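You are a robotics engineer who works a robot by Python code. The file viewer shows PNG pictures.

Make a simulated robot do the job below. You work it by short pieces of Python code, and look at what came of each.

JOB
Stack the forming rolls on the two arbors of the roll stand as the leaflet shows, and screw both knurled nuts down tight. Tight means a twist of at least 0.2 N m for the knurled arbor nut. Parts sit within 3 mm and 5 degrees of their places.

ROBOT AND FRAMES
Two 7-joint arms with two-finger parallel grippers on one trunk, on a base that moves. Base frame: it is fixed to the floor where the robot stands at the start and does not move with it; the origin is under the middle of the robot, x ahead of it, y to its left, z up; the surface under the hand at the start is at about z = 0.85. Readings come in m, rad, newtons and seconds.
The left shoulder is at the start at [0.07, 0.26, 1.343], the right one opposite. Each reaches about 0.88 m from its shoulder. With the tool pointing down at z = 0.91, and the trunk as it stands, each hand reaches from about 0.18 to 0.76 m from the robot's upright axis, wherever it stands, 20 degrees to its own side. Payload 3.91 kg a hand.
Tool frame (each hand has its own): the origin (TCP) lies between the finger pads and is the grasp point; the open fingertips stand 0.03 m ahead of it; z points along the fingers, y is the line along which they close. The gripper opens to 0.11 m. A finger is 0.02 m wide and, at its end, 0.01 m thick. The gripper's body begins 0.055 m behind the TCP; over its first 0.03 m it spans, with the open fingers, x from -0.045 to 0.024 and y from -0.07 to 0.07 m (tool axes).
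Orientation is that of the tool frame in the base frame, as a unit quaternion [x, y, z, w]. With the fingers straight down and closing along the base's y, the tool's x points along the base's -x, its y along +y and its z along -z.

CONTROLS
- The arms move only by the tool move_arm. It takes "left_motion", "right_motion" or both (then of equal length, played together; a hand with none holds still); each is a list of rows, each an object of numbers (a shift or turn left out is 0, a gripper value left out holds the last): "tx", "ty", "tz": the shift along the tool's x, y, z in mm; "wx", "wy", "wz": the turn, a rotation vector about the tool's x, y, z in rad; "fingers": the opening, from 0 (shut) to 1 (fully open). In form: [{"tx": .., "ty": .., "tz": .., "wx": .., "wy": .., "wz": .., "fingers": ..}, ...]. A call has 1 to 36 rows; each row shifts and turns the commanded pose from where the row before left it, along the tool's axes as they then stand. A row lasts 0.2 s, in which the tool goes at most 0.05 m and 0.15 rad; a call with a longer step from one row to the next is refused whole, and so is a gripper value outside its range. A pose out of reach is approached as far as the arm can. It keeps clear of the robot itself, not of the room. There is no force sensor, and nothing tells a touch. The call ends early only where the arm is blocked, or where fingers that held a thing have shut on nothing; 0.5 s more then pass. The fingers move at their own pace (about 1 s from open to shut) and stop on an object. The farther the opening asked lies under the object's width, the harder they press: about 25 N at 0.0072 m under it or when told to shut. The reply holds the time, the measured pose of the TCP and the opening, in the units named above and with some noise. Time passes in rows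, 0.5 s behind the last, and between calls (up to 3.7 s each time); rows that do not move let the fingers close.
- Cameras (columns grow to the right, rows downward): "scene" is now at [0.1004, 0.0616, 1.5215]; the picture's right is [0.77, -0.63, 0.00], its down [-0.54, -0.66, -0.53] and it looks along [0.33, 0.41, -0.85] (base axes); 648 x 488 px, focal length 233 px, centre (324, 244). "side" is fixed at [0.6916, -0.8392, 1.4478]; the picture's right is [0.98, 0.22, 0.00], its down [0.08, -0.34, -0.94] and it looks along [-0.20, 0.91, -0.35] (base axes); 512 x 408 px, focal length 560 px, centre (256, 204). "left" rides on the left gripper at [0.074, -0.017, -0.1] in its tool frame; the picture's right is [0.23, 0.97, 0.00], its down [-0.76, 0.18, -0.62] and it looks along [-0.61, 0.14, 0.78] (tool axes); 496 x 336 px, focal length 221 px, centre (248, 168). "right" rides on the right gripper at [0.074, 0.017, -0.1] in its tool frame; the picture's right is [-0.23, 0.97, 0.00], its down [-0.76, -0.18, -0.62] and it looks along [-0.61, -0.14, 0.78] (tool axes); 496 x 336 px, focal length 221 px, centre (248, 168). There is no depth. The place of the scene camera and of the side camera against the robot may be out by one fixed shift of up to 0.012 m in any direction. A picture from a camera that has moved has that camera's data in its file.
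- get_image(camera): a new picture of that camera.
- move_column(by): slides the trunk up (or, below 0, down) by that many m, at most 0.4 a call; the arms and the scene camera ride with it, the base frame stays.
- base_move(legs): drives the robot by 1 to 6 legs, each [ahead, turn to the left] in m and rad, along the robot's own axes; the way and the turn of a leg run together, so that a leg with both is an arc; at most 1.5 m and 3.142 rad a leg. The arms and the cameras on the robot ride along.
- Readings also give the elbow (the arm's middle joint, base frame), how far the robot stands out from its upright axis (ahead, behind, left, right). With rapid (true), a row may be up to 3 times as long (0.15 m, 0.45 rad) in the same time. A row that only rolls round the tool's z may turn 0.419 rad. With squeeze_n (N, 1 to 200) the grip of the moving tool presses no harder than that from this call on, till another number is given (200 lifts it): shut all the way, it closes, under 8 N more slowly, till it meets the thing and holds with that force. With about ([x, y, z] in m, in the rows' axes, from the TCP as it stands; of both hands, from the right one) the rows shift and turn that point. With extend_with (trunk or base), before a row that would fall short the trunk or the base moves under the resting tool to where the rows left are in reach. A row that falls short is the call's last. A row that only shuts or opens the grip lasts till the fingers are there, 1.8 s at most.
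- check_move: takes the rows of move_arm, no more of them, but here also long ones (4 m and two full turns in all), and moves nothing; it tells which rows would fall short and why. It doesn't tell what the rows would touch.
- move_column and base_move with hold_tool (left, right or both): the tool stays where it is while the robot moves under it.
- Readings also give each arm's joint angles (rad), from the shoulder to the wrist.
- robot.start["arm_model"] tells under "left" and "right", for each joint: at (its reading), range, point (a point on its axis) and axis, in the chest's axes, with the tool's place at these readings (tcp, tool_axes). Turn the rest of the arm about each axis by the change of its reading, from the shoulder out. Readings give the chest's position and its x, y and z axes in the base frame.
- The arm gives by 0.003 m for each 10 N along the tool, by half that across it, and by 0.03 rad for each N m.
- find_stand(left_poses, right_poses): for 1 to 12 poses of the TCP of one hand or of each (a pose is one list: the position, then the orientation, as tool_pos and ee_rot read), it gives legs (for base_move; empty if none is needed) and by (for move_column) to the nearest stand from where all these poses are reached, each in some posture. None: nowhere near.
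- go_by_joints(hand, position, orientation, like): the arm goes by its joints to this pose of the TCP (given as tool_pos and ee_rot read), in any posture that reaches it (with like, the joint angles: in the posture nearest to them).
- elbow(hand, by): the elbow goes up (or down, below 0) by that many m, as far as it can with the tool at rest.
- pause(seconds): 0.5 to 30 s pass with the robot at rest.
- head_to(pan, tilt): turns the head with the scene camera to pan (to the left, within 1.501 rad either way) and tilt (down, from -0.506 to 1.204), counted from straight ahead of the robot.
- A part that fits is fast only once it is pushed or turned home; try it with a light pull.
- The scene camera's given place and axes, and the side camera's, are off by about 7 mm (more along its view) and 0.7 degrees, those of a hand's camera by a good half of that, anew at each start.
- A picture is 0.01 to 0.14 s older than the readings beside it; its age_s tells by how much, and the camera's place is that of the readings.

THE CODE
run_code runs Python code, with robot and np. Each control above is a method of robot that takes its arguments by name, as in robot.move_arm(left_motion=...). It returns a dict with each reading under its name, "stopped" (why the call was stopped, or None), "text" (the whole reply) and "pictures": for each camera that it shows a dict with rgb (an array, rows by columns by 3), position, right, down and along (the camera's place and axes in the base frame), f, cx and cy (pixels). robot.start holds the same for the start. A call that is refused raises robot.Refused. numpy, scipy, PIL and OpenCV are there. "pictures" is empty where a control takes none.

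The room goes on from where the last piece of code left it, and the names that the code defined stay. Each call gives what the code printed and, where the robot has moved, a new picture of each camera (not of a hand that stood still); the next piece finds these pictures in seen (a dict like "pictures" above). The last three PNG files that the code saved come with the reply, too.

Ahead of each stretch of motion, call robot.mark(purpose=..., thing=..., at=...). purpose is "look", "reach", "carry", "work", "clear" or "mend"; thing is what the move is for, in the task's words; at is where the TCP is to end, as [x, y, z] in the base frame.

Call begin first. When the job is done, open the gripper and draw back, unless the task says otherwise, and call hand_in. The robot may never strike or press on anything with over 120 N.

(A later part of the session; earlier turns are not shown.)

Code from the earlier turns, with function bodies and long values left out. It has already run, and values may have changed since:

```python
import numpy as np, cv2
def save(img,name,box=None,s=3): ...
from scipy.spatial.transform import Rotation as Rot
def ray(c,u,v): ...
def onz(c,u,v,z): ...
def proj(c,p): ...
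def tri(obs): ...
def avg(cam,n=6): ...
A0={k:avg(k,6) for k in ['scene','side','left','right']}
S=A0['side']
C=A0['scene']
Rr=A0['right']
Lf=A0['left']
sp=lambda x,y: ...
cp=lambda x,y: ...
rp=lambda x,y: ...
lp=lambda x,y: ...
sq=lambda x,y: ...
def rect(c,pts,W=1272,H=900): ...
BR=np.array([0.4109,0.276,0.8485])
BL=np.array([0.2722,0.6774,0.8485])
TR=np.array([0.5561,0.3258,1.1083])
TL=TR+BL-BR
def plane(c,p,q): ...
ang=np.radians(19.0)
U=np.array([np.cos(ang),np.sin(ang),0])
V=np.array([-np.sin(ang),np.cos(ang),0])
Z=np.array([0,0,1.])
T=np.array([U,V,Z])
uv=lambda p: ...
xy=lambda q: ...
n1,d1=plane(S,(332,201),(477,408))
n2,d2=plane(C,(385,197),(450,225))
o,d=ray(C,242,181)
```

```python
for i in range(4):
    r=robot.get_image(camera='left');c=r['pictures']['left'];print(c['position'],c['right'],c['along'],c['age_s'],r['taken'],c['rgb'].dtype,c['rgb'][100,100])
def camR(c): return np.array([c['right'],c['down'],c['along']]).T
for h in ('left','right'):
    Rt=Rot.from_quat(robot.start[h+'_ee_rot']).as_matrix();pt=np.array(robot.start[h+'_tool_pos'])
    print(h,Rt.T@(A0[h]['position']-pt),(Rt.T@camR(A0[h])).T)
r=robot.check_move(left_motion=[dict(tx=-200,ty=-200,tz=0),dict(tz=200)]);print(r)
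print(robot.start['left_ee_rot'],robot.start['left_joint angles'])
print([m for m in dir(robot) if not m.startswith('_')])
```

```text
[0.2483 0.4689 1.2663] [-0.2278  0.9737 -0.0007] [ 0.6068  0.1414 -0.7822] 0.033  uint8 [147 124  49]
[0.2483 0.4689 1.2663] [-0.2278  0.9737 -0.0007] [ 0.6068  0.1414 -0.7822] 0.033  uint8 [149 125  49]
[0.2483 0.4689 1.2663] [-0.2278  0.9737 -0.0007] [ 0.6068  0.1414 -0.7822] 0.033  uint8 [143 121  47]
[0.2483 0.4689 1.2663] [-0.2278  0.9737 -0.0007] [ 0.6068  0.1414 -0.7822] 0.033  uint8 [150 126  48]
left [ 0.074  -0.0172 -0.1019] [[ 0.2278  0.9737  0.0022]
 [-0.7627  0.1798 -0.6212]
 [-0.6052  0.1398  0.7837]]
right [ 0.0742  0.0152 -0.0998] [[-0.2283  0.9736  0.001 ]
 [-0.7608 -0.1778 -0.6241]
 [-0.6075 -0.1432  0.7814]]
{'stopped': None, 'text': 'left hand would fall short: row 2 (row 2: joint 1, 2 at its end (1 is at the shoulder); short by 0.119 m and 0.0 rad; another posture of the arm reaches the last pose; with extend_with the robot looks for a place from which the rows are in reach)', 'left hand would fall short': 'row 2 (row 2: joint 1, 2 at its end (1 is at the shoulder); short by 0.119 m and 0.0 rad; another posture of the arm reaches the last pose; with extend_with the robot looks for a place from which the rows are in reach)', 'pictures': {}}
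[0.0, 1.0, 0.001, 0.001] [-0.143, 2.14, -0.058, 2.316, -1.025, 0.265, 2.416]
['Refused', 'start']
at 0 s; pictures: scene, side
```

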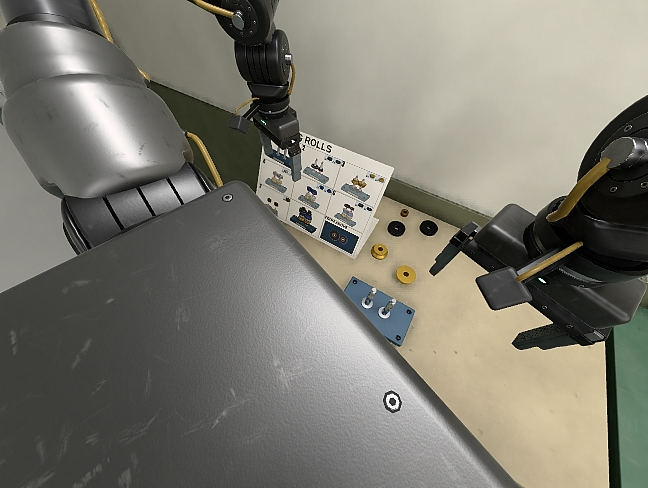

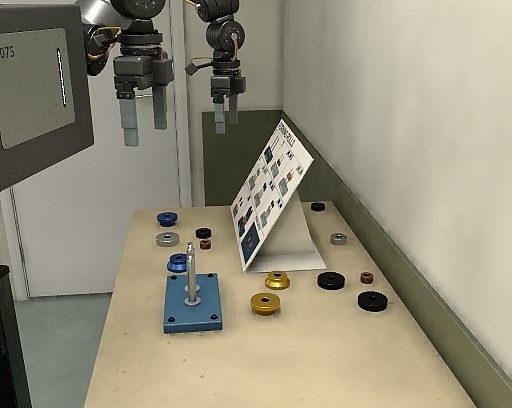

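```python
from scipy.optimize import least_squares
AM=robot.start['arm_model']
def rv(a,t):
    a=np.asarray(a,float);a=a/np.linalg.norm(a);K=np.array([[0,-a[2],a[1]],[a[2],0,-a[0]],[-a[1],a[0],0]])
    return np.eye(3)+np.sin(t)*K+(1-np.cos(t))*K@K
def fk(h,q,base=(0,0,0,1.343),jac=False):
    m=AM[h];R=rv(Z,base[2]);t=np.array([base[0],base[1],base[3]],float);pts=[];ax=[]
    for i in range(7):
        p=np.array(m['point'][i]);pts.append(R@p+t);ax.append(R@np.array(m['axis'][i]))
        Ri=rv(m['axis'][i],q[i]-m['at'][i]);t=t+R@(p-Ri@p);R=R@Ri
    p=R@np.array(m['tcp'])+t;Rt=R@np.array(m['tool_axes']).T
    if jac:
        J=np.array([np.r_[np.cross(a,p-o),a] for a,o in zip(ax,pts)]).T
        return p,Rt,np.array(pts),J
    return p,Rt,np.array(pts)
LO=np.array(AM['left']['range'])[:,0];HI=np.array(AM['left']['range'])[:,1]
def ik(h,p,R,q0,base=(0,0,0,1.343),it=60,center=0.0):
    q=np.array(q0,float)
    for k in range(it):
        pp,RR,_,J=fk(h,q,base,True)
        e=np.r_[p-pp,0.3*Rot.from_matrix(R@RR.T).as_rotvec()];J[3:]*=0.3
        if np.linalg.norm(e)<2e-4 and (center==0 or k>it-12): return q,True
        Jp=J.T@np.linalg.inv(J@J.T+1e-4*np.eye(6));dq=Jp@e
        if center and k<it-12:
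            x=(q-(LO+HI)/2)/((HI-LO)/2);dq+=-(np.eye(7)-Jp@J)@(center*x**3/((HI-LO)/2))
        dq*=min(1,0.4/max(1e-9,abs(dq).max()));q=np.clip(q+dq,LO+0.03,HI-0.03)
    return q,False
def ori(yaw,tilt=0,side=0):
    # yaw: direction of tool x (camera side) in bench axes, deg from +u; tilt: body leans away from the camera side
    a=np.radians(yaw);x=np.cos(a)*U+np.sin(a)*V;z=-Z;y=np.cross(z,x)
    return np.array([x,y,z]).T@rv([0,1,0],np.radians(tilt))@rv([1,0,0],np.radians(side))
print(ori(180,30))
rng=np.random.default_rng(0)
def sols(h,puv,R,base=(0,0,0,1.343),n=8):
    out=[]
    for i in range(n):
        q0=np.array([0.6,0.8,-0.8,1.6,0,0,0])+rng.normal(size=7)*np.array([.6,.4,.7,.4,.5,.7,1.5])
        q,ok=ik(h,xy(puv),R,np.clip(q0,LO,HI),base,it=70,center=1.0)
        if ok and not any(abs(q-o).max()<0.3 for o in out): out.append(q)
    return out
keys=dict(arbL_t=((0.362,0.03,0.895),270,30),arbR_t=((0.362,-0.023,0.895),180,30),arbR270=((0.362,-0.023,0.95),270,0),arbR90=((0.362,-0.023,0.95),90,0),arbR180=((0.362,-0.023,1.0),180,0),
 bl1=((0.665,0.045,0.88),270,30),bs1=((0.393,0.327,0.88),270,30),bs1b=((0.393,0.327,0.88),200,30),goldN=((0.548,0.065,0.89),230,0),blueN=((0.333,0.176,0.89),230,0),silL=((0.302,0.301,0.885),230,0),blueW=((0.296,0.443,0.89),230,0),
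 bl2=((0.727,-0.05,0.885),180,0),nut2=((0.746,0.05,0.885),180,0),silS=((0.737,0.264,0.885),180,0),bs2=((0.732,0.488,0.885),180,0))
for k,(p,y,t) in keys.items():
    for q in sols('left',p,ori(y,t)): print(k,q.round(2),'elbow',uv(fk('left',q)[2][3]).round(3),'j5',uv(fk('left',q)[2][4]).round(3))
```

```text
[[-0.8188 -0.3256 -0.4728]
 [-0.282   0.9455 -0.1628]
 [ 0.5     0.     -0.866 ]]
arbL_t [ 0.76  0.82 -1.47  2.21 -0.79 -0.66 -1.93] elbow [0.418 0.401 1.141] j5 [0.406 0.17  1.104]
arbL_t [-0.18 -0.11 -0.22  2.21  0.97 -1.94  1.19] elbow [0.1   0.188 0.968] j5 [0.295 0.088 1.049]
arbR_t [ 1.41  0.25 -2.14  1.73 -0.88  0.26 -2.93] elbow [0.519 0.17  1.266] j5 [ 0.477 -0.019  1.134]
arbR270 [ 1.57  0.12 -2.13  2.14 -1.09 -0.29 -0.86] elbow [0.515 0.116 1.327] j5 [ 0.379 -0.038  1.214]
arbR90 [ 1.56  0.12 -2.12  2.14 -1.1  -0.29  2.28] elbow [0.515 0.118 1.323] j5 [ 0.379 -0.038  1.214]
arbR180 [ 1.72  0.11 -2.11  2.24 -1.06 -0.19 -2.34] elbow [0.512 0.113 1.383] j5 [ 0.372 -0.034  1.266]
bl1 [ 1.22  0.62 -1.77  1.15 -0.69  0.24 -2.25] elbow [0.501 0.31  1.226] j5 [0.651 0.167 1.116]
bl1 [ 0.62 -0.2   0.69  1.22 -0.01 -1.72  1.43] elbow [0.358 0.092 1.053] j5 [0.589 0.125 1.04 ]
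bl1 [ 0.64 -0.18  0.54  1.18  0.54 -1.72  1.01] elbow [0.366 0.093 1.058] j5 [0.6   0.099 1.055]
bs1 [ 0.15  1.51 -1.1   1.98 -0.39  0.06 -2.6 ] elbow [0.293 0.571 1.293] j5 [0.391 0.457 1.113]
bs1b [ 0.98  1.22 -1.66  1.78 -1.17  0.17  2.73] elbow [0.385 0.508 1.253] j5 [0.51  0.364 1.117]
goldN [ 1.44  0.5  -2.07  1.63 -1.01 -0.15 -2.39] elbow [0.524 0.26  1.283] j5 [0.559 0.066 1.157]
blueN [ 1.28  0.69 -2.21  2.38 -1.1  -0.74 -1.93] elbow [0.497 0.337 1.236] j5 [0.382 0.158 1.137]
silL [ 0.63  1.28 -1.55  2.4  -1.05 -0.8  -2.62] elbow [0.344 0.53  1.231] j5 [0.354 0.32  1.129]
blueW [-1.09  1.06  0.53  2.18 -1.17 -0.54  2.89] elbow [0.128 0.588 1.24 ] j5 [0.313 0.479 1.147]
nut2 [ 0.92  0.09  0.01  0.54 -0.37 -1.46  0.62] elbow [0.463 0.15  1.139] j5 [0.683 0.095 1.084]
silS [ 0.73  0.32  0.37  0.81 -0.61 -1.6   0.45] elbow [0.437 0.263 1.097] j5 [0.667 0.298 1.072]
silS [ 1.31  0.53 -2.    0.52 -1.07  0.34  2.04] elbow [0.513 0.273 1.242] j5 [0.725 0.241 1.148]
at 0 s; pictures: none, as the robot has not moved
```

```python
def boxpts(x,y,z,n=(3,5,3)):
    g=np.stack(np.meshgrid(np.linspace(*x,n[0]),np.linspace(*y,n[1]),np.linspace(*z,n[2])),-1).reshape(-1,3);return np.c_[g,np.zeros(len(g))]
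def gripper_pts(h,gap):
    s=-1 if h=='left' else 1;g=gap/2
    L=[boxpts((-0.021,0.024),(-0.06,0.06),(-0.10,-0.055),(5,11,4)),boxpts((-0.045,-0.02),(-0.028,0.028),(-0.10,-0.058),(3,6,4)),
       np.array([[0,0,-0.115,0.036],[0,0,-0.14,0.036],[0.081,s*0.019,-0.108,0.022],[0.05,s*0.012,-0.122,0.012]])]
    for k in (-1,1): L.append(boxpts((-0.012,0.012),(k*g,k*(g+0.015)),(-0.055,0.003),(2,2,6)))
    return np.vstack(L)
WALL=0.798;ZT=0.848
def d_rect(P,a,b,v0,v1):
    a=np.array(a);b=np.array(b);Q=P[:,[0,2]];t=np.clip((Q-a)@(b-a)/((b-a)@(b-a)),0,1)
    d=np.linalg.norm(Q-a-t[:,None]*(b-a),axis=1);dv=np.maximum(0,np.maximum(v0-P[:,1],P[:,1]-v1));return np.hypot(d,dv)
def body_pts(h,q,base,gap=0.07):
    p,R,J=fk(h,q,base);G=gripper_pts(h,gap);G=np.c_[G[:,:3]@R.T+p,G[:,3]]
    A=[np.r_[J[5],0.05],np.r_[J[4],0.05]]+[np.r_[J[4]+(J[3]-J[4])*t,0.048+0.014*t] for t in np.linspace(0.1,1,10)]+[np.r_[J[3]+(J[1]-J[3])*t,0.065] for t in np.linspace(0.1,1,8)]
    return G,np.array(A)
def env(Pw):
    Pq=Pw[:,:3]@T.T;r=Pw[:,3]
    leaf=np.minimum(d_rect(Pq,(0.478,0.848),(0.634,1.11),0.125,0.554),d_rect(Pq,(0.672,0.848),(0.59,1.035),0.2,0.48))
    return (leaf-r).min(),(WALL-Pq[:,0]-r).min()
def clear(h,q,base,gap=0.07):
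    G,A=body_pts(h,q,base,gap);return np.array(env(G)+env(A))
o,d=ray(S,9,268)
for y in (0,0.05,0.1): print('col',o+d*(y-o[1])/d[1])
import time;t0=time.time()
def best(puv,base3,zs=(1.243,1.293,1.343),yaws=(150,180,205),tilts=(0,-8)):
    B=None
    for zc in zs:
      base=(*base3,zc)
      for y in yaws:
        for t in tilts:
            R=ori(y,t);p=xy(puv)-R[:,2]*0.03
            for q7 in (2,-2.8):
                q,ok=ik('left',p,R,[1.3,.55,-2,0.9,-1.1,0.2,q7],base,it=30)
                if ok:
                    c=clear('left',q,base);s=min(c[2],c[0]+0.01,c[1]+0.015,c[3]+0.015)
                    if B is None or s>B[0]: B=(round(s,3),zc,y,t,c.round(3),q.round(2))
                    break
    return B
for b in [(0,0,0),(0.05,0,0),(0.1,0,0),(0.1,0.015,0.3),(0.06,0.06,0),(0.05,0.1,0),(-0.07,0.2,-0.2)]:
    print(b,uv([b[0],b[1],0]))
    for k in ('bs2','silS','bl2','nut2'):
        print('  ',k,best((*keys[k][0][:2],0.853),b))
print(time.time()-t0)
```

```text
col [0.016  0.     0.9516]
col [-0.0243  0.05    0.922 ]
col [-0.0645  0.1     0.8924]
(0, 0, 0) [0. 0. 0.]
   bs2 (np.float64(0.0), 1.293, 205, -8, array([0.01 , 0.025, 0.   , 0.044]), array([ 1.34,  0.9 , -1.93,  0.56, -1.01,  0.29,  2.14]))
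   silS (np.float64(0.018), 1.343, 150, 0, array([0.022, 0.008, 0.018, 0.011]), array([ 1.34,  0.53, -2.13,  0.6 , -0.98,  0.41,  1.63]))
   bl2 (np.float64(0.054), 1.243, 180, -8, array([0.16 , 0.039, 0.072, 0.052]), array([ 1.47,  0.05, -1.88,  0.56, -1.23,  0.1 ,  2.46]))
   nut2 (np.float64(0.029), 1.343, 180, -8, array([0.1  , 0.02 , 0.029, 0.033]), array([ 1.31,  0.18, -1.94,  0.48, -1.03,  0.14,  2.32]))
(0.05, 0, 0) [ 0.0473 -0.0163  0.    ]
   bs2 (np.float64(0.014), 1.293, 150, 0, array([0.029, 0.013, 0.014, 0.016]), array([ 1.41,  0.95, -2.19,  0.65, -0.99,  0.5 ,  1.26]))
   silS (np.float64(0.026), 1.343, 180, 0, array([0.021, 0.016, 0.032, 0.011]), array([ 1.32,  0.76, -1.89,  0.99, -1.06,  0.1 ,  2.19]))
   bl2 (np.float64(0.054), 1.343, 180, -8, array([0.16 , 0.039, 0.063, 0.052]), array([ 1.31,  0.17, -1.83,  0.81, -1.1 , -0.11,  2.58]))
   nut2 (np.float64(0.026), 1.343, 180, -8, array([0.1  , 0.02 , 0.026, 0.033]), array([ 1.31,  0.41, -1.82,  0.99, -1.06, -0.12,  2.51]))
(0.1, 0, 0) [ 0.0946 -0.0326  0.    ]
   bs2 (np.float64(0.028), 1.343, 150, 0, array([0.029, 0.013, 0.029, 0.016]), array([ 1.31,  1.07, -2.12,  0.86, -0.86,  0.37,  1.34]))
   silS (np.float64(0.025), 1.293, 180, 0, array([0.021, 0.016, 0.032, 0.01 ]), array([ 1.4 ,  0.96, -1.84,  1.38, -1.15, -0.02,  2.33]))
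   bl2 (np.float64(0.046), 1.343, 180, -8, array([0.16 , 0.039, 0.046, 0.044]), array([ 1.29,  0.3 , -1.78,  1.16, -1.15, -0.26,  2.76]))
   nut2 (np.float64(0.033), 1.343, 180, -8, array([0.1  , 0.02 , 0.033, 0.026]), array([ 1.29,  0.53, -1.79,  1.29, -1.1 , -0.26,  2.65]))
(0.1, 0.015, 0.3) [ 0.0994 -0.0184  0.    ]
   bs2 (np.float64(0.01), 1.293, 180, 0, array([0.016, 0.021, 0.01 , 0.016]), array([ 1.41,  0.55, -2.15,  0.5 , -1.08,  0.49,  1.72]))
   silS (np.float64(0.026), 1.343, 180, 0, array([0.021, 0.016, 0.028, 0.011]), array([ 1.35,  0.35, -1.94,  0.83, -1.1 ,  0.13,  2.15]))
   bl2 (np.float64(0.054), 1.293, 180, -8, array([0.16 , 0.039, 0.064, 0.052]), array([ 1.37, -0.25, -1.86,  0.6 , -1.19, -0.03,  2.49]))
   nut2 (np.float64(0.026), 1.343, 205, -8, array([0.114, 0.011, 0.027, 0.03 ]), array([ 1.28, -0.1 , -1.82,  0.57, -1.16, -0.1 ,  2.75]))
(0.06, 0.06, 0) [0.0763 0.0372 0.    ]
   bs2 (np.float64(0.028), 1.343, 205, 0, array([0.03 , 0.013, 0.028, 0.016]), array([ 1.24,  1.02, -1.84,  0.92, -1.02,  0.18,  2.31]))
   silS (np.float64(0.025), 1.293, 180, 0, array([0.021, 0.016, 0.031, 0.01 ]), array([ 1.4 ,  0.8 , -1.82,  1.3 , -1.19, -0.02,  2.41]))
   bl2 (np.float64(0.054), 1.343, 180, -8, array([0.16 , 0.039, 0.054, 0.052]), array([ 1.3 ,  0.05, -1.82,  0.77, -1.13, -0.13,  2.65]))
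   nut2 (np.float64(0.028), 1.343, 180, -8, array([0.1  , 0.02 , 0.028, 0.031]), array([ 1.31,  0.32, -1.8 ,  1.04, -1.1 , -0.18,  2.63]))
(0.05, 0.1, 0) [0.0798 0.0783 0.    ]
   bs2 (np.float64(0.028), 1.343, 205, 0, array([0.03 , 0.013, 0.03 , 0.016]), array([ 1.25,  1.02, -1.81,  1.05, -1.04,  0.1 ,  2.42]))
   silS (np.float64(0.025), 1.343, 205, -8, array([0.015, 0.02 , 0.026, 0.031]), array([ 1.26,  0.72, -1.73,  1.33, -1.13, -0.28,  2.94]))
   bl2 (np.float64(0.054), 1.343, 180, -8, array([0.16 , 0.039, 0.064, 0.052]), array([ 1.29, -0.12, -1.86,  0.5 , -1.12, -0.04,  2.58]))
   nut2 (np.float64(0.026), 1.343, 180, -8, array([0.1  , 0.02 , 0.026, 0.033]), array([ 1.3 ,  0.21, -1.81,  0.93, -1.11, -0.16,  2.64]))
(-0.07, 0.2, -0.2) [-0.0011  0.2119  0.    ]
   bs2 (np.float64(0.028), 1.343, 205, 0, array([0.03 , 0.013, 0.028, 0.016]), array([ 1.23,  0.99, -1.78,  0.95, -1.06,  0.12,  2.55]))
   silS (np.float64(0.026), 1.343, 180, 0, array([0.021, 0.016, 0.03 , 0.011]), array([ 1.31,  0.55, -1.85,  0.79, -1.11,  0.12,  2.41]))
   bl2 None
   nut2 (np.float64(0.011), 1.243, 180, -8, array([0.1  , 0.02 , 0.011, 0.033]), array([ 1.47, -0.05, -2.39,  0.3 , -1.06,  0.59,  2.7 ]))
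5.844956398010254
at 0 s; pictures: none, as the robot has not moved
```

```python
def margin(q): return np.minimum(q-LO,HI-q).min()
for b in [(0.08,0,0,1.343),(0.1,0,0,1.343),(0.1,0,0,1.40),(0.12,0,0,1.42)]:
    print(b)
    for k,(p,y,t) in dict(bs1=((0.393,0.327,0.878),140,30),bs1b=((0.393,0.327,0.878),170,30),arbR_t=((0.362,-0.023,0.895),70,30),bl1=((0.665,0.045,0.878),20,30),arbL_t=((0.362,0.03,0.895),-65,30),arbL=((0.362,0.03,0.92),90,0),arbLhi=((0.362,0.03,1.03),90,0),blueN=((0.333,0.176,0.89),90,0),blueNhi=((0.333,0.176,1.0),90,0),silL=((0.302,0.301,0.885),120,0),blueW=((0.296,0.443,0.89),150,0)).items():
        s=sols('left',p,ori(y,t),b,n=6)
        s=sorted(s,key=lambda q:-margin(q))[:1]
        print('  ',k,[(q.round(2),uv(fk('left',q,b)[2][3]).round(2),clear('left',q,b).round(3)) for q in s])
    for k in ('bs2','silS','bl2','nut2'):
        print('  ',k,best((*keys[k][0][:2],0.853),b[:3],zs=(b[3],)))
```

```text
(0.08, 0, 0, 1.343)
   bs1 [(array([ 1.22,  1.02, -2.18,  2.1 , -1.27, -0.26,  2.3 ]), array([0.52, 0.42, 1.25]), array([0.042, 0.314, 0.049, 0.22 ]))]
   bs1b [(array([ 1.02,  1.21, -1.85,  2.01, -1.24, -0.08,  2.48]), array([0.46, 0.48, 1.25]), array([0.041, 0.3  , 0.038, 0.218]))]
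   arbR_t []
   bl1 [(array([ 0.33,  0.34, -0.52,  1.72, -0.45, -1.63, -1.53]), array([0.4 , 0.26, 1.01]), array([0.058, 0.102, 0.   , 0.172]))]
   arbL_t [(array([ 0.15,  0.79, -1.1 ,  2.42, -0.6 , -1.19, -2.  ]), array([0.36, 0.41, 1.06]), array([0.107, 0.384, 0.149, 0.375]))]
   arbL [(array([ 1.45,  0.06, -2.32,  2.4 , -1.1 , -0.62,  2.57]), array([0.58, 0.07, 1.28]), array([0.124, 0.376, 0.121, 0.156]))]
   arbLhi []
   blueN []
   blueNhi []
   silL [(array([ 0.06,  1.39, -1.3 ,  2.46, -0.62, -0.98,  1.35]), array([0.36, 0.54, 1.25]), array([0.131, 0.434, 0.199, 0.377]))]
   blueW [(array([-0.15,  1.71, -1.51,  2.22,  0.11, -0.51,  1.34]), array([0.35, 0.55, 1.36]), array([0.152, 0.449, 0.225, 0.382]))]
   bs2 (np.float64(0.024), 1.343, 150, 0, array([0.029, 0.013, 0.024, 0.016]), array([ 1.3 ,  1.  , -2.14,  0.73, -0.86,  0.45,  1.33]))
   silS (np.float64(0.026), 1.343, 180, 0, array([0.021, 0.016, 0.037, 0.011]), array([ 1.31,  0.86, -1.86,  1.17, -1.06,  0.02,  2.25]))
   bl2 (np.float64(0.05), 1.343, 180, -8, array([0.16 , 0.039, 0.05 , 0.048]), array([ 1.3 ,  0.25, -1.79,  1.04, -1.13, -0.21,  2.69]))
   nut2 (np.float64(0.03), 1.343, 180, -8, array([0.1 , 0.02, 0.03, 0.03]), array([ 1.3 ,  0.49, -1.8 ,  1.18, -1.08, -0.21,  2.6 ]))
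(0.1, 0, 0, 1.343)
   bs1 [(array([ 1.18,  1.05, -2.17,  2.15, -1.27, -0.31,  2.32]), array([0.53, 0.43, 1.25]), array([0.042, 0.314, 0.046, 0.21 ]))]
   bs1b [(array([ 0.95,  1.24, -1.8 ,  2.05, -1.24, -0.12,  2.48]), array([0.47, 0.48, 1.25]), array([0.041, 0.3  , 0.035, 0.216]))]
   arbR_t []
   bl1 [(array([ 0.28,  0.36, -0.53,  1.78, -0.41, -1.66, -1.55]), array([0.4 , 0.26, 1.01]), array([ 0.058,  0.102, -0.001,  0.172]))]
   arbL_t [(array([-0.12,  0.72, -0.84,  2.44, -0.62, -1.2 , -2.21]), array([0.31, 0.42, 1.04]), array([0.107, 0.384, 0.167, 0.395]))]
   arbL [(array([ 1.44, -0.02, -2.37,  2.44, -1.1 , -0.67,  2.68]), array([0.59, 0.04, 1.27]), array([0.124, 0.376, 0.127, 0.149]))]
   arbLhi []
   blueN []
   blueNhi []
   silL [(array([-0.08,  1.42, -1.3 ,  2.46, -0.35, -1.01,  1.12]), array([0.37, 0.54, 1.26]), array([0.131, 0.434, 0.207, 0.369]))]
   blueW [(array([-0.2 ,  1.7 , -1.57,  2.21,  0.22, -0.5 ,  1.27]), array([0.37, 0.55, 1.36]), array([0.152, 0.449, 0.225, 0.364]))]
   bs2 (np.float64(0.028), 1.343, 150, 0, array([0.029, 0.013, 0.029, 0.016]), array([ 1.31,  1.07, -2.12,  0.86, -0.86,  0.37,  1.34]))
   silS (np.float64(0.025), 1.343, 180, 0, array([0.021, 0.016, 0.04 , 0.01 ]), array([ 1.3 ,  0.91, -1.85,  1.28, -1.05, -0.02,  2.29]))
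   bl2 (np.float64(0.046), 1.343, 180, -8, array([0.16 , 0.039, 0.046, 0.044]), array([ 1.29,  0.3 , -1.78,  1.16, -1.15, -0.26,  2.76]))
   nut2 (np.float64(0.033), 1.343, 180, -8, array([0.1  , 0.02 , 0.033, 0.026]), array([ 1.29,  0.53, -1.79,  1.29, -1.1 , -0.26,  2.65]))
(0.1, 0, 0, 1.4)
   bs1 [(array([ 0.96,  1.  , -2.02,  1.95, -1.23, -0.36,  2.19]), array([0.51, 0.42, 1.26]), array([0.042, 0.314, 0.043, 0.223]))]
   bs1b [(array([ 0.77,  1.16, -1.72,  1.86, -1.16, -0.16,  2.37]), array([0.47, 0.47, 1.27]), array([0.041, 0.3  , 0.034, 0.215]))]
   arbR_t []
   bl1 [(array([ 0.36,  0.43, -0.73,  1.61, -0.53, -1.48, -1.25]), array([0.43, 0.28, 1.08]), array([ 0.058,  0.102, -0.001,  0.172]))]
   arbL_t [(array([ 0.03,  0.8 , -1.32,  2.25,  0.18, -1.04, -2.68]), array([0.34, 0.42, 1.11]), array([0.107, 0.384, 0.191, 0.394]))]
   arbL [(array([ 1.24,  0.11, -2.3 ,  2.27, -1.15, -0.73,  2.45]), array([0.58, 0.09, 1.26]), array([0.124, 0.376, 0.097, 0.152]))]
   arbLhi []
   blueN [(array([-0.59,  0.47, -0.54,  2.34,  0.8 , -1.63, -1.34]), array([0.14, 0.39, 1.1 ]), array([0.103, 0.405, 0.193, 0.415]))]
   blueNhi []
   silL [(array([-0.13,  1.31, -1.29,  2.28, -0.24, -0.96,  0.98]), array([0.35, 0.53, 1.27]), array([0.131, 0.434, 0.216, 0.382]))]
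   blueW [(array([-0.22,  1.56, -1.5 ,  2.06,  0.17, -0.5 ,  1.3 ]), array([0.36, 0.55, 1.36]), array([0.152, 0.449, 0.225, 0.373]))]
   bs2 (np.float64(0.027), 1.4, 205, 0, array([0.03 , 0.013, 0.027, 0.016]), array([ 1.06,  0.93, -1.92,  0.53, -0.85,  0.44,  2.17]))
   silS (np.float64(0.026), 1.4, 180, 0, array([0.021, 0.016, 0.045, 0.011]), array([ 1.18,  0.83, -1.86,  1.12, -0.94,  0.01,  2.23]))
   bl2 (np.float64(0.054), 1.4, 180, -8, array([0.16 , 0.039, 0.063, 0.045]), array([ 1.2 ,  0.24, -1.81,  0.99, -1.03, -0.25,  2.65]))
   nut2 (np.float64(0.035), 1.4, 180, -8, array([0.1  , 0.02 , 0.038, 0.027]), array([ 1.2 ,  0.47, -1.82,  1.14, -0.98, -0.25,  2.56]))
(0.12, 0, 0, 1.42)
   bs1 [(array([ 0.84,  1.01, -1.95,  1.91, -1.21, -0.42,  2.15]), array([0.52, 0.42, 1.26]), array([0.042, 0.314, 0.039, 0.22 ]))]
   bs1b [(array([ 0.65,  1.15, -1.65,  1.83, -1.12, -0.21,  2.33]), array([0.47, 0.46, 1.27]), array([0.041, 0.3  , 0.031, 0.213]))]
   arbR_t []
   bl1 [(array([ 0.37,  0.48, -0.84,  1.61, -0.53, -1.44, -1.14]), array([0.45, 0.28, 1.1 ]), array([ 0.058,  0.102, -0.003,  0.172]))]
   arbL_t [(array([ 0.02,  0.79, -1.43,  2.2 ,  0.37, -0.98, -2.81]), array([0.35, 0.41, 1.13]), array([0.107, 0.384, 0.189, 0.382]))]
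   arbL [(array([ 1.15,  0.11, -2.31,  2.23, -1.18, -0.8 ,  2.45]), array([0.59, 0.09, 1.25]), array([0.124, 0.376, 0.087, 0.146]))]
   arbLhi []
   blueN [(array([ 0.63,  0.82, -1.89,  2.28, -1.06, -1.13,  1.58]), array([0.5 , 0.38, 1.19]), array([0.103, 0.405, 0.098, 0.241]))]
   blueNhi []
   silL [(array([-0.19,  1.28, -1.35,  2.22, -0.04, -0.94,  0.83]), array([0.36, 0.52, 1.28]), array([0.131, 0.434, 0.217, 0.375]))]
   blueW [(array([-0.26,  1.5 , -1.52,  1.99,  0.24, -0.49,  1.26]), array([0.37, 0.54, 1.36]), array([0.152, 0.449, 0.225, 0.363]))]
   bs2 (np.float64(0.028), 1.42, 205, 0, array([0.03 , 0.013, 0.032, 0.016]), array([ 1.  ,  0.96, -1.9 ,  0.59, -0.79,  0.41,  2.2 ]))
   silS (np.float64(0.025), 1.42, 180, 0, array([0.021, 0.016, 0.049, 0.01 ]), array([ 1.13,  0.85, -1.86,  1.15, -0.89, -0.03,  2.24]))
   bl2 (np.float64(0.054), 1.42, 180, -8, array([0.16 , 0.039, 0.066, 0.042]), array([ 1.16,  0.26, -1.82,  1.04, -1.  , -0.3 ,  2.67]))
   nut2 (np.float64(0.035), 1.42, 180, -8, array([0.1  , 0.02 , 0.042, 0.024]), array([ 1.15,  0.49, -1.82,  1.18, -0.94, -0.29,  2.57]))
at 0 s; pictures: none, as the robot has not moved
```

```python
b=(0,0,0,1.343)
def scan(name,puv,yaws,t,b=b,seeds=([1.3,.55,-2,1.7,-1.0,-0.2],[0.5,.8,-1.1,1.9,-0.5,-1.0])):
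    for y in yaws:
        R=ori(y,t);p=xy(puv)-R[:,2]*0.027;out=[]
        for s in seeds:
            for q7 in (-2,0,2):
                q,ok=ik('left',p,R,list(s)+[q7],b,it=50,center=0.5)
                if ok: out.append(q)
        if out:
            q=max(out,key=lambda q:min(margin(q),0.3)+min(clear('left',q,b).min(),0.03)*10);print(name,y,q.round(2),'m',round(margin(q),2),uv(fk('left',q,b)[2][3]).round(2),clear('left',q,b).round(3))
        else: print(name,y,None)
scan('bs1',(0.393,0.327,0.855),range(0,300,30),30)
scan('arbR',(0.362,-0.023,0.873),range(-30,200,30),30)
scan('arbRhi',(0.362,-0.023,0.99),range(-30,200,30),30)
scan('bl1',(0.665,0.045,0.855),range(-120,150,30),30)
scan('arbL',(0.362,0.03,0.873),range(-150,0,30),30)
scan('arbLhi',(0.362,0.03,0.99),range(-150,0,30),30)
```

```text
bs1 0 [-0.11  1.33 -1.27  2.29  0.64 -1.01 -1.86] m 0.22 [0.26 0.56 1.22] [0.093 0.38  0.216 0.463]
bs1 30 [-0.    1.22 -1.14  2.32  0.13 -1.45 -1.06] m 0.2 [0.28 0.55 1.19] [0.07  0.381 0.203 0.449]
bs1 60 [-0.14  0.98 -0.86  2.26  0.53 -1.81 -1.25] m 0.2 [0.24 0.51 1.11] [0.054 0.363 0.169 0.409]
bs1 90 [ 1.4   0.61 -2.51  2.12 -1.26 -0.49  1.94] m 0.06 [0.51 0.31 1.26] [0.041 0.345 0.121 0.225]
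bs1 120 [ 1.39  0.77 -2.34  1.97 -1.25 -0.2   2.08] m 0.21 [0.5  0.37 1.27] [0.037 0.312 0.076 0.241]
bs1 150 [ 1.34  0.93 -2.17  1.83 -1.25  0.01  2.26] m 0.22 [0.47 0.42 1.27] [0.03  0.297 0.042 0.228]
bs1 180 [ 1.19  1.1  -1.93  1.74 -1.22  0.15  2.5 ] m 0.24 [0.43 0.47 1.26] [0.033 0.285 0.03  0.216]
bs1 210 [ 0.84  1.26 -1.48  1.73 -1.16  0.2   2.8 ] m 0.2 [0.37 0.52 1.25] [0.03  0.297 0.042 0.236]
bs1 240 None
bs1 270 [ 0.28  1.52 -1.27  1.95 -0.35  0.09 -2.62] m 0.39 [0.29 0.57 1.3 ] [0.041 0.345 0.123 0.355]
arbR -30 [ 0.2   0.46 -1.05  2.24 -0.45 -1.61 -1.76] m 0.27 [0.28 0.33 1.  ] [0.148 0.402 0.189 0.451]
arbR 0 [ 0.3   0.33 -1.19  2.14 -0.36 -1.94 -1.29] m 0.07 [0.29 0.27 1.  ] [0.162 0.411 0.172 0.442]
arbR 30 None
arbR 60 [ 1.46 -0.37 -2.35  1.74 -1.35 -0.04  1.94] m 0.03 [ 0.42 -0.04  1.28] [0.195 0.394 0.256 0.315]
arbR 90 [ 1.46 -0.28 -2.3   1.59 -1.3   0.19  2.18] m 0.12 [ 0.44 -0.01  1.28] [0.171 0.376 0.229 0.292]
arbR 120 [ 1.44 -0.13 -2.23  1.52 -1.24  0.33  2.48] m 0.23 [0.47 0.03 1.28] [0.153 0.343 0.187 0.263]
arbR 150 [ 1.39  0.08 -2.09  1.55 -1.19  0.33  2.84] m 0.17 [0.5  0.1  1.26] [0.142 0.328 0.136 0.234]
arbR 180 [ 1.43  0.25 -2.16  1.7  -0.87  0.3  -2.96] m 0.05 [0.52 0.17 1.27] [0.128 0.317 0.113 0.216]
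arbRhi -30 None
arbRhi 0 None
arbRhi 30 None
arbRhi 60 None
arbRhi 90 [ 1.79 -0.26 -2.21  1.87 -1.22  0.39  2.32] m 0.14 [ 0.45 -0.01  1.4 ] [0.207 0.376 0.311 0.29 ]
arbRhi 120 [ 1.74 -0.1  -2.17  1.8  -1.18  0.51  2.64] m 0.29 [0.48 0.04 1.39] [0.193 0.343 0.265 0.254]
arbRhi 150 None
arbRhi 180 [ 1.66  0.32 -2.06  1.94 -0.93  0.41 -2.78] m 0.23 [0.53 0.19 1.36] [0.176 0.317 0.179 0.207]
bl1 -120 [ 1.36  0.41 -2.28  0.82 -0.52  0.81 -2.55] m 0.29 [0.52 0.23 1.25] [ 0.06   0.04  -0.016  0.029]
bl1 -90 [ 1.22  0.65 -1.78  1.16 -0.67  0.26 -2.26] m 0.74 [0.5  0.32 1.23] [ 0.047  0.073 -0.034  0.083]
bl1 -60 [ 1.04  0.74 -1.5   1.41 -0.68 -0.23 -1.84] m 0.79 [0.47 0.36 1.19] [ 0.012  0.091 -0.036  0.137]
bl1 -30 [ 0.87  0.68 -1.24  1.52 -0.79 -0.69 -1.41] m 0.68 [0.45 0.35 1.15] [ 0.008  0.099 -0.018  0.172]
bl1 0 [ 0.36 -0.13 -0.15  1.46  1.01 -1.2   2.59] m 0.27 [0.29 0.12 1.  ] [0.041 0.108 0.036 0.191]
bl1 30 [ 0.55  0.26 -0.58  1.38 -0.52 -1.6  -1.32] m 0.4 [0.38 0.23 1.04] [0.062 0.109 0.022 0.177]
bl1 60 [ 0.66  0.14 -0.6   1.13 -0.29 -1.77 -1.07] m 0.24 [0.4  0.18 1.06] [0.071 0.091 0.038 0.137]
bl1 90 [ 0.84  0.02 -0.42  0.68 -0.55 -1.79 -0.46] m 0.21 [0.43 0.12 1.11] [0.076 0.073 0.04  0.083]
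bl1 120 None
arbL -150 [ 1.23  0.64 -1.9   1.93 -0.9   0.03 -2.67] m 0.34 [0.5  0.32 1.23] [0.092 0.328 0.084 0.236]
arbL -120 [ 0.99  0.81 -1.64  2.08 -0.86 -0.27 -2.31] m 0.43 [0.46 0.38 1.18] [0.091 0.343 0.109 0.28 ]
arbL -90 [ 0.72  0.86 -1.43  2.23 -0.8  -0.65 -1.96] m 0.28 [0.41 0.42 1.14] [0.099 0.376 0.144 0.326]
arbL -60 [ 0.62  0.8  -1.44  2.32 -0.73 -1.09 -1.54] m 0.19 [0.39 0.4  1.11] [0.106 0.394 0.147 0.344]
arbL -30 [ 0.21  0.64 -1.12  2.33 -0.38 -1.54 -1.72] m 0.19 [0.29 0.39 1.03] [0.118 0.402 0.192 0.444]
arbLhi -150 [ 1.5   0.69 -1.86  2.18 -0.97  0.15 -2.41] m 0.33 [0.51 0.33 1.31] [0.146 0.328 0.142 0.222]
arbLhi -120 [ 1.35  0.84 -1.73  2.36 -0.93 -0.16 -1.95] m 0.16 [0.49 0.38 1.28] [0.148 0.343 0.161 0.247]
arbLhi -90 None
arbLhi -60 None
arbLhi -30 None
at 0 s; pictures: none, as the robot has not moved
```

```python
scan('bl2',(0.727,-0.05,0.855),range(-100,0,20),30)
MOUNT={}
for h in ('left','right'):
    Rt=np.array(AM[h]['tool_axes']).T;pt=np.array(AM[h]['tcp'])+[0,0,1.343]
    Rc=Rot.from_matrix(Rt.T@camR(A0[h])).as_matrix();MOUNT[h]=(Rt.T@(A0[h]['position']-pt),Rc);print(h,MOUNT[h])
def camfrom(h,p,R):
    t,Rc=MOUNT[h];M=R@Rc
    return dict(position=p+R@t,right=M[:,0],down=M[:,1],along=M[:,2],f=220.6,cx=248.,cy=168.)
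mask=np.zeros((336,496),np.uint8)
cv2.fillPoly(mask,[np.array([(4,4),(492,4),(492,170),(450,165),(395,112),(352,92),(332,98),(332,132),(365,184),(165,214),(184,158),(168,132),(150,135),(120,168),(90,222),(4,280)])],1)
def vis(c,p):
    if (p-c['position'])@c['along']<0.02: return False
    u,v=proj(c,p);return 0<=u<496 and 0<=v<336 and mask[int(v),int(u)]>0
q0=np.array(AM['right']['at']);res=[]
need=[xy(p) for p in [(0.362,0.03,1.0),(0.362,-0.023,1.0),(0.362,0.03,0.87),(0.362,-0.023,0.87),(0.31,0,0.85),(0.362,-0.06,0.95),(0.362,0.07,0.95)]]
under=[xy(p) for p in [(0.3,0,0.15),(0.42,0,0.1),(0.35,0.2,0.1),(0.35,-0.2,0.1),(0.2,0,0.2)]]
for i in range(20000):
    cpos=xy([rng.uniform(0.06,0.13),rng.uniform(-0.36,-0.2),rng.uniform(1.03,1.14)])
    az=rng.uniform(0,1.4);el=rng.uniform(-1.2,-0.1);z=xy([np.cos(az)*np.cos(el),np.sin(az)*np.cos(el),np.sin(el)])
    x=Z-z*z[2];x/=np.linalg.norm(x);roll=rng.uniform(-np.pi,np.pi);R=np.array([x,np.cross(z,x),z]).T@rv(Z,roll)
    p=cpos-R@MOUNT['right'][0];c=camfrom('right',p,R)
    if p[2]-0.06*abs(R[2,1])+0.03*R[2,2]<0.95: continue
    if not all(vis(c,n) for n in need): continue
    k=sum(vis(c,n) for n in under)
    if k<4: continue
    for s in ([0.,0.8,-0.8,2.2,0,0,-2],[0,0.8,-0.8,2.2,0,0,0],[0,0.8,-0.8,2.2,0,0,2]):
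        q,ok=ik('right',p,R,s,it=40,center=0.5)
        if ok and margin(q)>0.15:
            res.append((np.linalg.norm(q-q0),k,uv(cpos),np.degrees([az,el,roll]).round(),q,p,R));break
    if len(res)>60: break
res.sort(key=lambda r:r[0])
for r in res[:14]: print(round(r[0],2),r[1],r[2].round(3),r[3],r[4].round(2),'elbow',fk('right',r[4])[2][3].round(2),uv(r[5]).round(3))
```

```text
bl2 -100 [ 0.97 -0.04  0.6   0.39 -0.05 -1.35  1.46] m 0.36 [0.46 0.12 1.15] [ 0.139 -0.002 -0.011  0.002]
bl2 -80 [ 1.26  0.32 -1.88  0.72 -0.61  0.37 -2.05] m 0.68 [0.51 0.2  1.22] [ 0.119  0.015 -0.015  0.04 ]
bl2 -60 [ 0.65 -0.2   0.45  1.04 -0.11 -1.3   2.21] m 0.2 [0.37 0.08 1.06] [0.108 0.029 0.019 0.075]
bl2 -40 [ 0.59 -0.27  0.32  1.14  0.3  -1.19  2.25] m 0.13 [0.34 0.06 1.05] [0.11  0.035 0.064 0.104]
bl2 -20 [ 1.09  0.35 -1.45  1.07 -0.77 -0.62 -1.2 ] m 0.7 [0.49 0.21 1.18] [0.126 0.04  0.012 0.123]
left (array([ 0.0738, -0.0167, -0.1004]), array([[ 0.2283, -0.7613, -0.6069],
       [ 0.9736,  0.179 ,  0.1417],
       [ 0.0007, -0.6232,  0.782 ]]))
right (array([ 0.0737,  0.0163, -0.0996]), array([[-0.2271, -0.7611, -0.6076],
       [ 0.9739, -0.1765, -0.143 ],
       [ 0.0016, -0.6242,  0.7812]]))
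5.25 5 [ 0.13  -0.345  1.096] [ 72. -35. -94.] [ 0.59  1.23 -1.05  2.34 -0.7   0.13  2.33] elbow [ 0.17 -0.61  1.23] [ 0.224 -0.297  1.03 ]
5.26 5 [ 0.081 -0.352  1.089] [ 74. -28. -92.] [ 0.33  1.33 -0.95  2.36 -0.57  0.26  2.2 ] elbow [ 0.12 -0.62  1.24] [ 0.175 -0.294  1.03 ]
5.36 5 [ 0.117 -0.34   1.091] [ 67. -27. -90.] [ 0.35  1.27 -0.93  2.33 -0.53  0.18  2.32] elbow [ 0.13 -0.61  1.22] [ 0.216 -0.294  1.031]
5.4 5 [ 0.092 -0.331  1.083] [ 76. -16. -79.] [ 0.24  1.23 -0.95  2.28 -0.49  0.39  2.34] elbow [ 0.12 -0.61  1.2 ] [ 0.18  -0.263  1.027]
5.44 5 [ 0.084 -0.312  1.077] [ 76. -14. -74.] [ 0.19  1.19 -0.97  2.28 -0.46  0.37  2.37] elbow [ 0.12 -0.6   1.18] [ 0.17  -0.242  1.018]
5.5 4 [ 0.103 -0.304  1.086] [ 70. -13. -75.] [ 0.18  1.17 -0.94  2.29 -0.4   0.32  2.43] elbow [ 0.12 -0.6   1.18] [ 0.196 -0.242  1.03 ]
5.51 5 [ 0.119 -0.311  1.088] [ 73. -22. -73.] [ 0.33  1.17 -0.98  2.3  -0.54  0.22  2.52] elbow [ 0.14 -0.6   1.19] [ 0.205 -0.255  1.016]
5.53 4 [ 0.088 -0.306  1.104] [ 73.  -8. -73.] [ 0.18  1.2  -0.96  2.33 -0.36  0.4   2.45] elbow [ 0.12 -0.6   1.19] [ 0.178 -0.235  1.053]
5.54 4 [ 0.119 -0.326  1.112] [ 79. -15. -70.] [ 0.36  1.19 -0.97  2.28 -0.56  0.41  2.57] elbow [ 0.15 -0.6   1.19] [ 0.197 -0.254  1.046]
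5.56 5 [ 0.098 -0.327  1.12 ] [ 73. -16. -75.] [ 0.28  1.28 -0.95  2.36 -0.44  0.35  2.51] elbow [ 0.12 -0.62  1.22] [ 0.187 -0.265  1.058]
5.58 4 [ 0.081 -0.302  1.072] [ 58. -12. -75.] [-0.01  1.25 -0.97  2.31 -0.09  0.26  2.35] elbow [ 0.09 -0.61  1.2 ] [ 0.186 -0.262  1.017]
5.62 5 [ 0.126 -0.316  1.111] [ 66. -21. -74.] [ 0.3   1.23 -0.94  2.35 -0.43  0.19  2.58] elbow [ 0.13 -0.61  1.21] [ 0.219 -0.269  1.042]
5.7 5 [ 0.067 -0.356  1.094] [ 59. -16. -73.] [-0.    1.44 -0.98  2.3  -0.05  0.39  2.44] elbow [ 0.09 -0.63  1.27] [ 0.168 -0.317  1.031]
5.74 4 [ 0.11  -0.335  1.102] [ 64.  -8. -66.] [ 0.08  1.25 -0.87  2.26 -0.24  0.43  2.6 ] elbow [ 0.1  -0.61  1.2 ] [ 0.205 -0.279  1.044]
at 0 s; pictures: none, as the robot has not moved
```

```python
res=[];t0=time.time()
for i in range(60000):
    cpos=xy([rng.uniform(0.04,0.16),rng.uniform(-0.55,-0.2),rng.uniform(1.03,1.25)])
    az=rng.uniform(-0.5,2.0);el=rng.uniform(-1.5,-0.1);z=xy([np.cos(az)*np.cos(el),np.sin(az)*np.cos(el),np.sin(el)])
    x=Z-z*z[2];x/=np.linalg.norm(x);roll=rng.uniform(0.5,4.2);R=np.array([x,np.cross(z,x),z]).T@rv(Z,roll)
    p=cpos-R@MOUNT['right'][0];c=camfrom('right',p,R)
    if p[2]-0.06*abs(R[2,1])+0.03*R[2,2]<0.96: continue
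    if not all(vis(c,n) for n in need): continue
    k=sum(vis(c,n) for n in under)
    if k<3: continue
    for s in ([0.5,0.8,-0.8,2.2,-.5,0,-2],[0.5,0.8,-0.8,2.2,-.5,0,0]):
        q,ok=ik('right',p,R,s,it=36,center=0.5)
        if ok and margin(q)>0.15 and q[6]<0.5:
            res.append((np.linalg.norm(q-q0),k,uv(cpos),np.degrees([az,el,roll]).round(),q,p,R));break
    if len(res)>150 or time.time()-t0>40: break
res.sort(key=lambda r:np.linalg.norm(r[2]-[0.36,0,0.95]))
for r in res[:24]: print(round(r[0],2),r[1],r[2].round(3),r[3],r[4].round(2),'elbow',fk('right',r[4])[2][3].round(2),uv(r[5]).round(3))
```

```text
3.54 4 [ 0.127 -0.5    1.077] [ 42. -21.  78.] [-0.1   1.66 -1.18  2.34  0.39  0.33 -1.17] elbow [ 0.08 -0.64  1.35] [ 0.145 -0.381  1.042]
3.27 4 [ 0.159 -0.525  1.072] [ 58. -15.  64.] [-0.03  1.6  -1.03  2.1   0.1   0.73 -1.4 ] elbow [ 0.09 -0.64  1.33] [ 0.144 -0.408  1.03 ]
3.49 5 [ 0.148 -0.527  1.107] [ 46. -29.  78.] [ 0.02  1.77 -1.11  2.35  0.19  0.31 -1.04] elbow [ 0.08 -0.64  1.39] [ 0.155 -0.412  1.059]
3.51 4 [ 0.126 -0.522  1.107] [ 51. -24.  81.] [ 0.01  1.81 -1.19  2.34  0.25  0.48 -1.07] elbow [ 0.08 -0.64  1.4 ] [ 0.127 -0.403  1.07 ]
3.44 4 [ 0.069 -0.494  1.114] [ 39. -24.  30.] [-0.13  1.72 -1.4   2.27  0.56  0.44 -2.06] elbow [ 0.08 -0.64  1.37] [ 0.089 -0.412  1.022]
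3.4 4 [ 0.112 -0.53   1.102] [ 39. -33.  50.] [-0.05  1.77 -1.25  2.28  0.35  0.28 -1.59] elbow [ 0.08 -0.64  1.39] [ 0.12  -0.438  1.018]
3.77 3 [ 0.121 -0.545  1.08 ] [ 29. -21.  88.] [-0.08  1.7  -1.23  2.34  0.6   0.23 -0.84] elbow [ 0.08 -0.64  1.36] [ 0.171 -0.432  1.058]
3.53 4 [ 0.104 -0.538  1.078] [ 48. -16.  69.] [-0.09  1.7  -1.26  2.17  0.46  0.66 -1.29] elbow [ 0.08 -0.64  1.36] [ 0.112 -0.419  1.041]
3.4 5 [ 0.153 -0.549  1.124] [ 40. -42.  67.] [ 0.1   1.83 -1.06  2.36  0.02  0.14 -1.1 ] elbow [ 0.08 -0.63  1.42] [ 0.154 -0.451  1.047]
3.49 3 [ 0.079 -0.521  1.117] [ 47. -22.  62.] [-0.06  1.83 -1.39  2.3   0.45  0.58 -1.5 ] elbow [ 0.08 -0.63  1.41] [ 0.083 -0.409  1.061]
3.4 4 [ 0.082 -0.543  1.101] [ 43. -29.  41.] [-0.08  1.78 -1.33  2.17  0.42  0.5  -1.78] elbow [ 0.08 -0.64  1.39] [ 0.087 -0.454  1.013]
3.16 3 [ 0.143 -0.547  1.215] [ 57. -32.  50.] [ 0.33  2.   -1.15  2.3  -0.07  0.68 -1.48] elbow [ 0.04 -0.62  1.47] [ 0.122 -0.455  1.133]
3.17 3 [ 0.153 -0.542  1.238] [ 54. -31.  50.] [ 0.41  2.02 -1.14  2.35 -0.05  0.65 -1.37] elbow [ 0.03 -0.61  1.48] [ 0.138 -0.448  1.157]
3.53 4 [ 0.043 -0.544  1.136] [ 34. -28.  34.] [-0.05  1.85 -1.56  2.23  0.67  0.51 -1.88] elbow [ 0.07 -0.63  1.42] [ 0.064 -0.463  1.043]
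3.48 3 [ 0.054 -0.535  1.215] [ 42. -19.  32.] [ 0.13  2.02 -1.58  2.33  0.58  0.74 -1.87] elbow [ 0.05 -0.61  1.48] [ 0.075 -0.445  1.132]
at 0 s; pictures: none, as the robot has not moved
```

```python
park=min(res,key=lambda r:np.linalg.norm(r[2]-[0.069,-0.494,1.114]))
qp,pp,Rp=park[4:7]
for t in np.linspace(0,1,9):
    p,R,J=fk('right',q0+(qp-q0)*t);print(uv(p),uv(J[3]))
ql=np.array(AM['left']['at'])
Rg=ori(135,30);pg=xy((0.393,0.327,0.855))-Rg[:,2]*0.027
pre=pg+xy((-0.0,0,0.10))
qpre,ok=ik('left',pre,Rg,[1.35,0.9,-2.1,2.1,-1.2,0,2.3],it=60,center=0.5);print(qpre,ok)
for t in np.linspace(0,1,9):
    q=ql+(qpre-ql)*t;p,R,J=fk('left',q);print(uv(p),uv(J[3]),clear('left',q,b,0.11))
def rowto(p0,R0,p1,R1):
    d=R0.T@(p1-p0)*1000;w=Rot.from_matrix(R0.T@R1).as_rotvec()
    return dict(tx=float(d[0]),ty=float(d[1]),tz=float(d[2]),wx=float(w[0]),wy=float(w[1]),wz=float(w[2]))
p0,R0,_=fk('left',ql)
print(robot.check_move(left_motion=[rowto(p0,R0,pre,Rg),rowto(pre,Rg,pg,Rg)])['text'])
Ra=ori(120,30);pa=xy((0.362,-0.023,0.99))-Ra[:,2]*0.027
print(robot.check_move(left_motion=[rowto(p0,R0,pre,Rg),rowto(pre,Rg,pg,Rg),rowto(pg,Rg,pre,Rg),rowto(pre,Rg,pa,Ra),rowto(pa,Ra,pa-0.12*Z,Ra)])['text'])
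```

```text
[ 0.3034 -0.0902  1.2544] [ 0.2831 -0.3318  1.5646]
[ 0.2937 -0.08    1.227 ] [ 0.3036 -0.4261  1.4679]
[ 0.2916 -0.0852  1.2075] [ 0.2798 -0.5029  1.3603]
[ 0.2941 -0.111   1.1827] [ 0.2139 -0.5591  1.266 ]
[ 0.2901 -0.1564  1.1448] [ 0.1186 -0.5952  1.2054]
[ 0.2673 -0.2161  1.0971] [ 0.0147 -0.6152  1.1906]
[ 0.2203 -0.2829  1.052 ] [-0.0744 -0.6246  1.2218]
[ 0.1557 -0.3501  1.0243] [-0.1281 -0.6285  1.2876]
[ 0.0894 -0.4122  1.0222] [-0.134  -0.63    1.3677]
[ 1.7277  0.8812 -2.4162  2.1562 -1.2908  0.0567  2.2936] True
[0.4626 0.3543 1.1659] [0.311  0.506  1.5389] [0.1449 0.2837 0.2497 0.2854]
[0.4338 0.3832 1.1245] [0.2803 0.5497 1.4867] [0.1534 0.3101 0.2289 0.3049]
[0.4047 0.3776 1.0734] [0.2704 0.5741 1.424 ] [0.1528 0.3337 0.2032 0.3196]
[0.3801 0.3468 1.0256] [0.283  0.5783 1.3626] [0.1432 0.3496 0.1792 0.3196]
[0.3606 0.3068 0.9893] [0.315  0.564  1.3138] [0.1323 0.3549 0.1556 0.3084]
[0.3476 0.2747 0.9659] [0.36   0.5345 1.2862] [0.1243 0.3543 0.1367 0.294 ]
[0.346  0.2631 0.9541] [0.4095 0.4946 1.2848] [0.1166 0.3486 0.1237 0.2804]
[0.3631 0.278  0.9556] [0.4539 0.4492 1.3105] [0.1022 0.3347 0.1147 0.2681]
[0.4025 0.3175 0.9784] [0.4846 0.4028 1.3604] [0.0792 0.3048 0.108  0.2514]
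left hand would fall short: row 1, 2 (row 1: joint 1, 2 at its end (1 is at the shoulder); short by 0.011 m and 0.035 rad; another posture of the arm reaches the last pose; with extend_with the robot looks for a place from which the rows are in reach)
left hand would fall short: row 1, 2, 3, 4, 5 (row 1: joint 1, 2 at its end (1 is at the shoulder); short by 0.011 m and 0.035 rad; another posture of the arm reaches the last pose; with extend_with the robot looks for a place from which the rows are in reach)
at 0 s; pictures: scene, side
```

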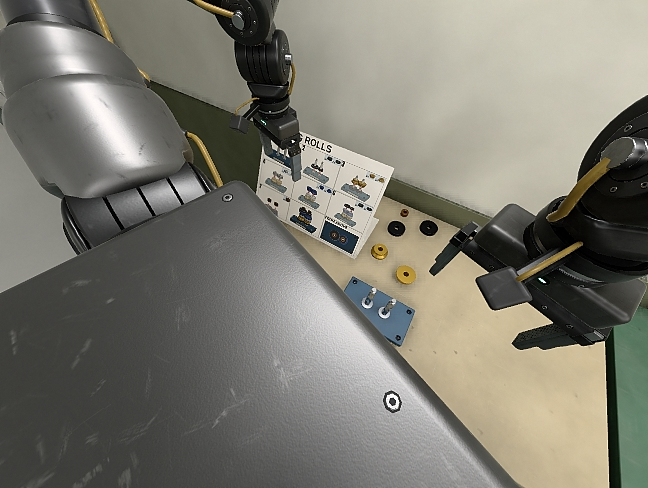

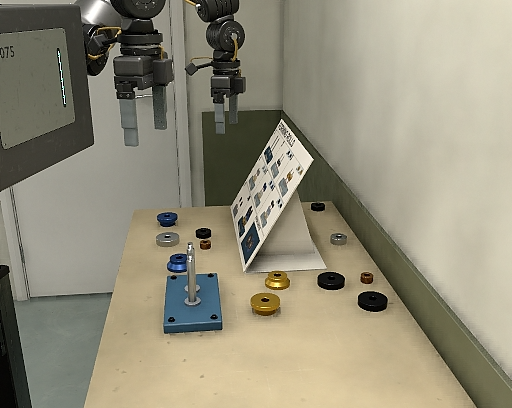

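```python
def quat(R): return [float(x) for x in Rot.from_matrix(R).as_quat()]
fl=lambda a:[float(x) for x in a]
robot.mark(purpose='clear',thing='roll stand',at=fl(pp))
r=robot.go_by_joints(hand='right',position=fl(pp),orientation=quat(Rp),like=fl(qp));print(r['text'])
R1=avg('right',5);save(R1,'a.png',s=3)
print({k:v for k,v in R1.items() if k!='rgb'},camfrom('right',pp,Rp))
c=robot.get_image(camera='left')['pictures']['left'];print(c['position'],c['right'],c['along'])
```

```text
time_s: 5.1
left_tool_pos: [0.3226, 0.4861, 1.1646]
left_ee_rot: [0.0, 1.0, 0.001, 0.001]
left_finger_gap: 0.11
left_joint angles: [-0.141, 2.14, -0.058, 2.316, -1.025, 0.267, 2.416]
left_elbow: [0.1303, 0.5798, 1.5387]
right_tool_pos: [0.2198, -0.3609, 1.0226]
right_ee_rot: [0.814, 0.205, 0.391, -0.378]
right_finger_gap: 0.1102
right_joint angles: [-0.117, 1.721, -1.41, 2.269, 0.562, 0.443, -2.054]
right_elbow: [0.0778, -0.6375, 1.3702]
trunk travel left (down, up): [-0.853, 0.087]
robot x, y, heading: [-0.0018, -0.0005, 0.003]
stands out: [0.377, 0.284, 0.664, 0.708]
chest position: [0.0005, 0.0009, 1.3426]
chest axes: [[1.0, 0.0, -0.0002], [0.0, 1.0, 0.0], [0.0002, 0.0, 1.0]]
head pan, tilt: [0.885, 1.016]
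{'position': array([ 0.2262, -0.448 ,  1.1133]), 'right': array([ 0.4741, -0.6218, -0.6233]), 'down': array([-0.8764, -0.4009, -0.2667]), 'along': array([-0.0841,  0.6728, -0.7351]), 'f': 220.6, 'cx': 248.0, 'cy': 168.0, 'age_s': 0.047} {'position': array([ 0.2261, -0.4451,  1.114 ]), 'right': array([ 0.4748, -0.6225, -0.6221]), 'down': array([-0.876 , -0.4024, -0.2659]), 'along': array([-0.0848,  0.6712, -0.7364]), 'f': 220.6, 'cx': 248.0, 'cy': 168.0}
[0.2484 0.4687 1.2663] [-0.2278  0.9737 -0.0005] [ 0.6067  0.1415 -0.7823]
at 5 s; pictures: scene, right, side, a.png
```

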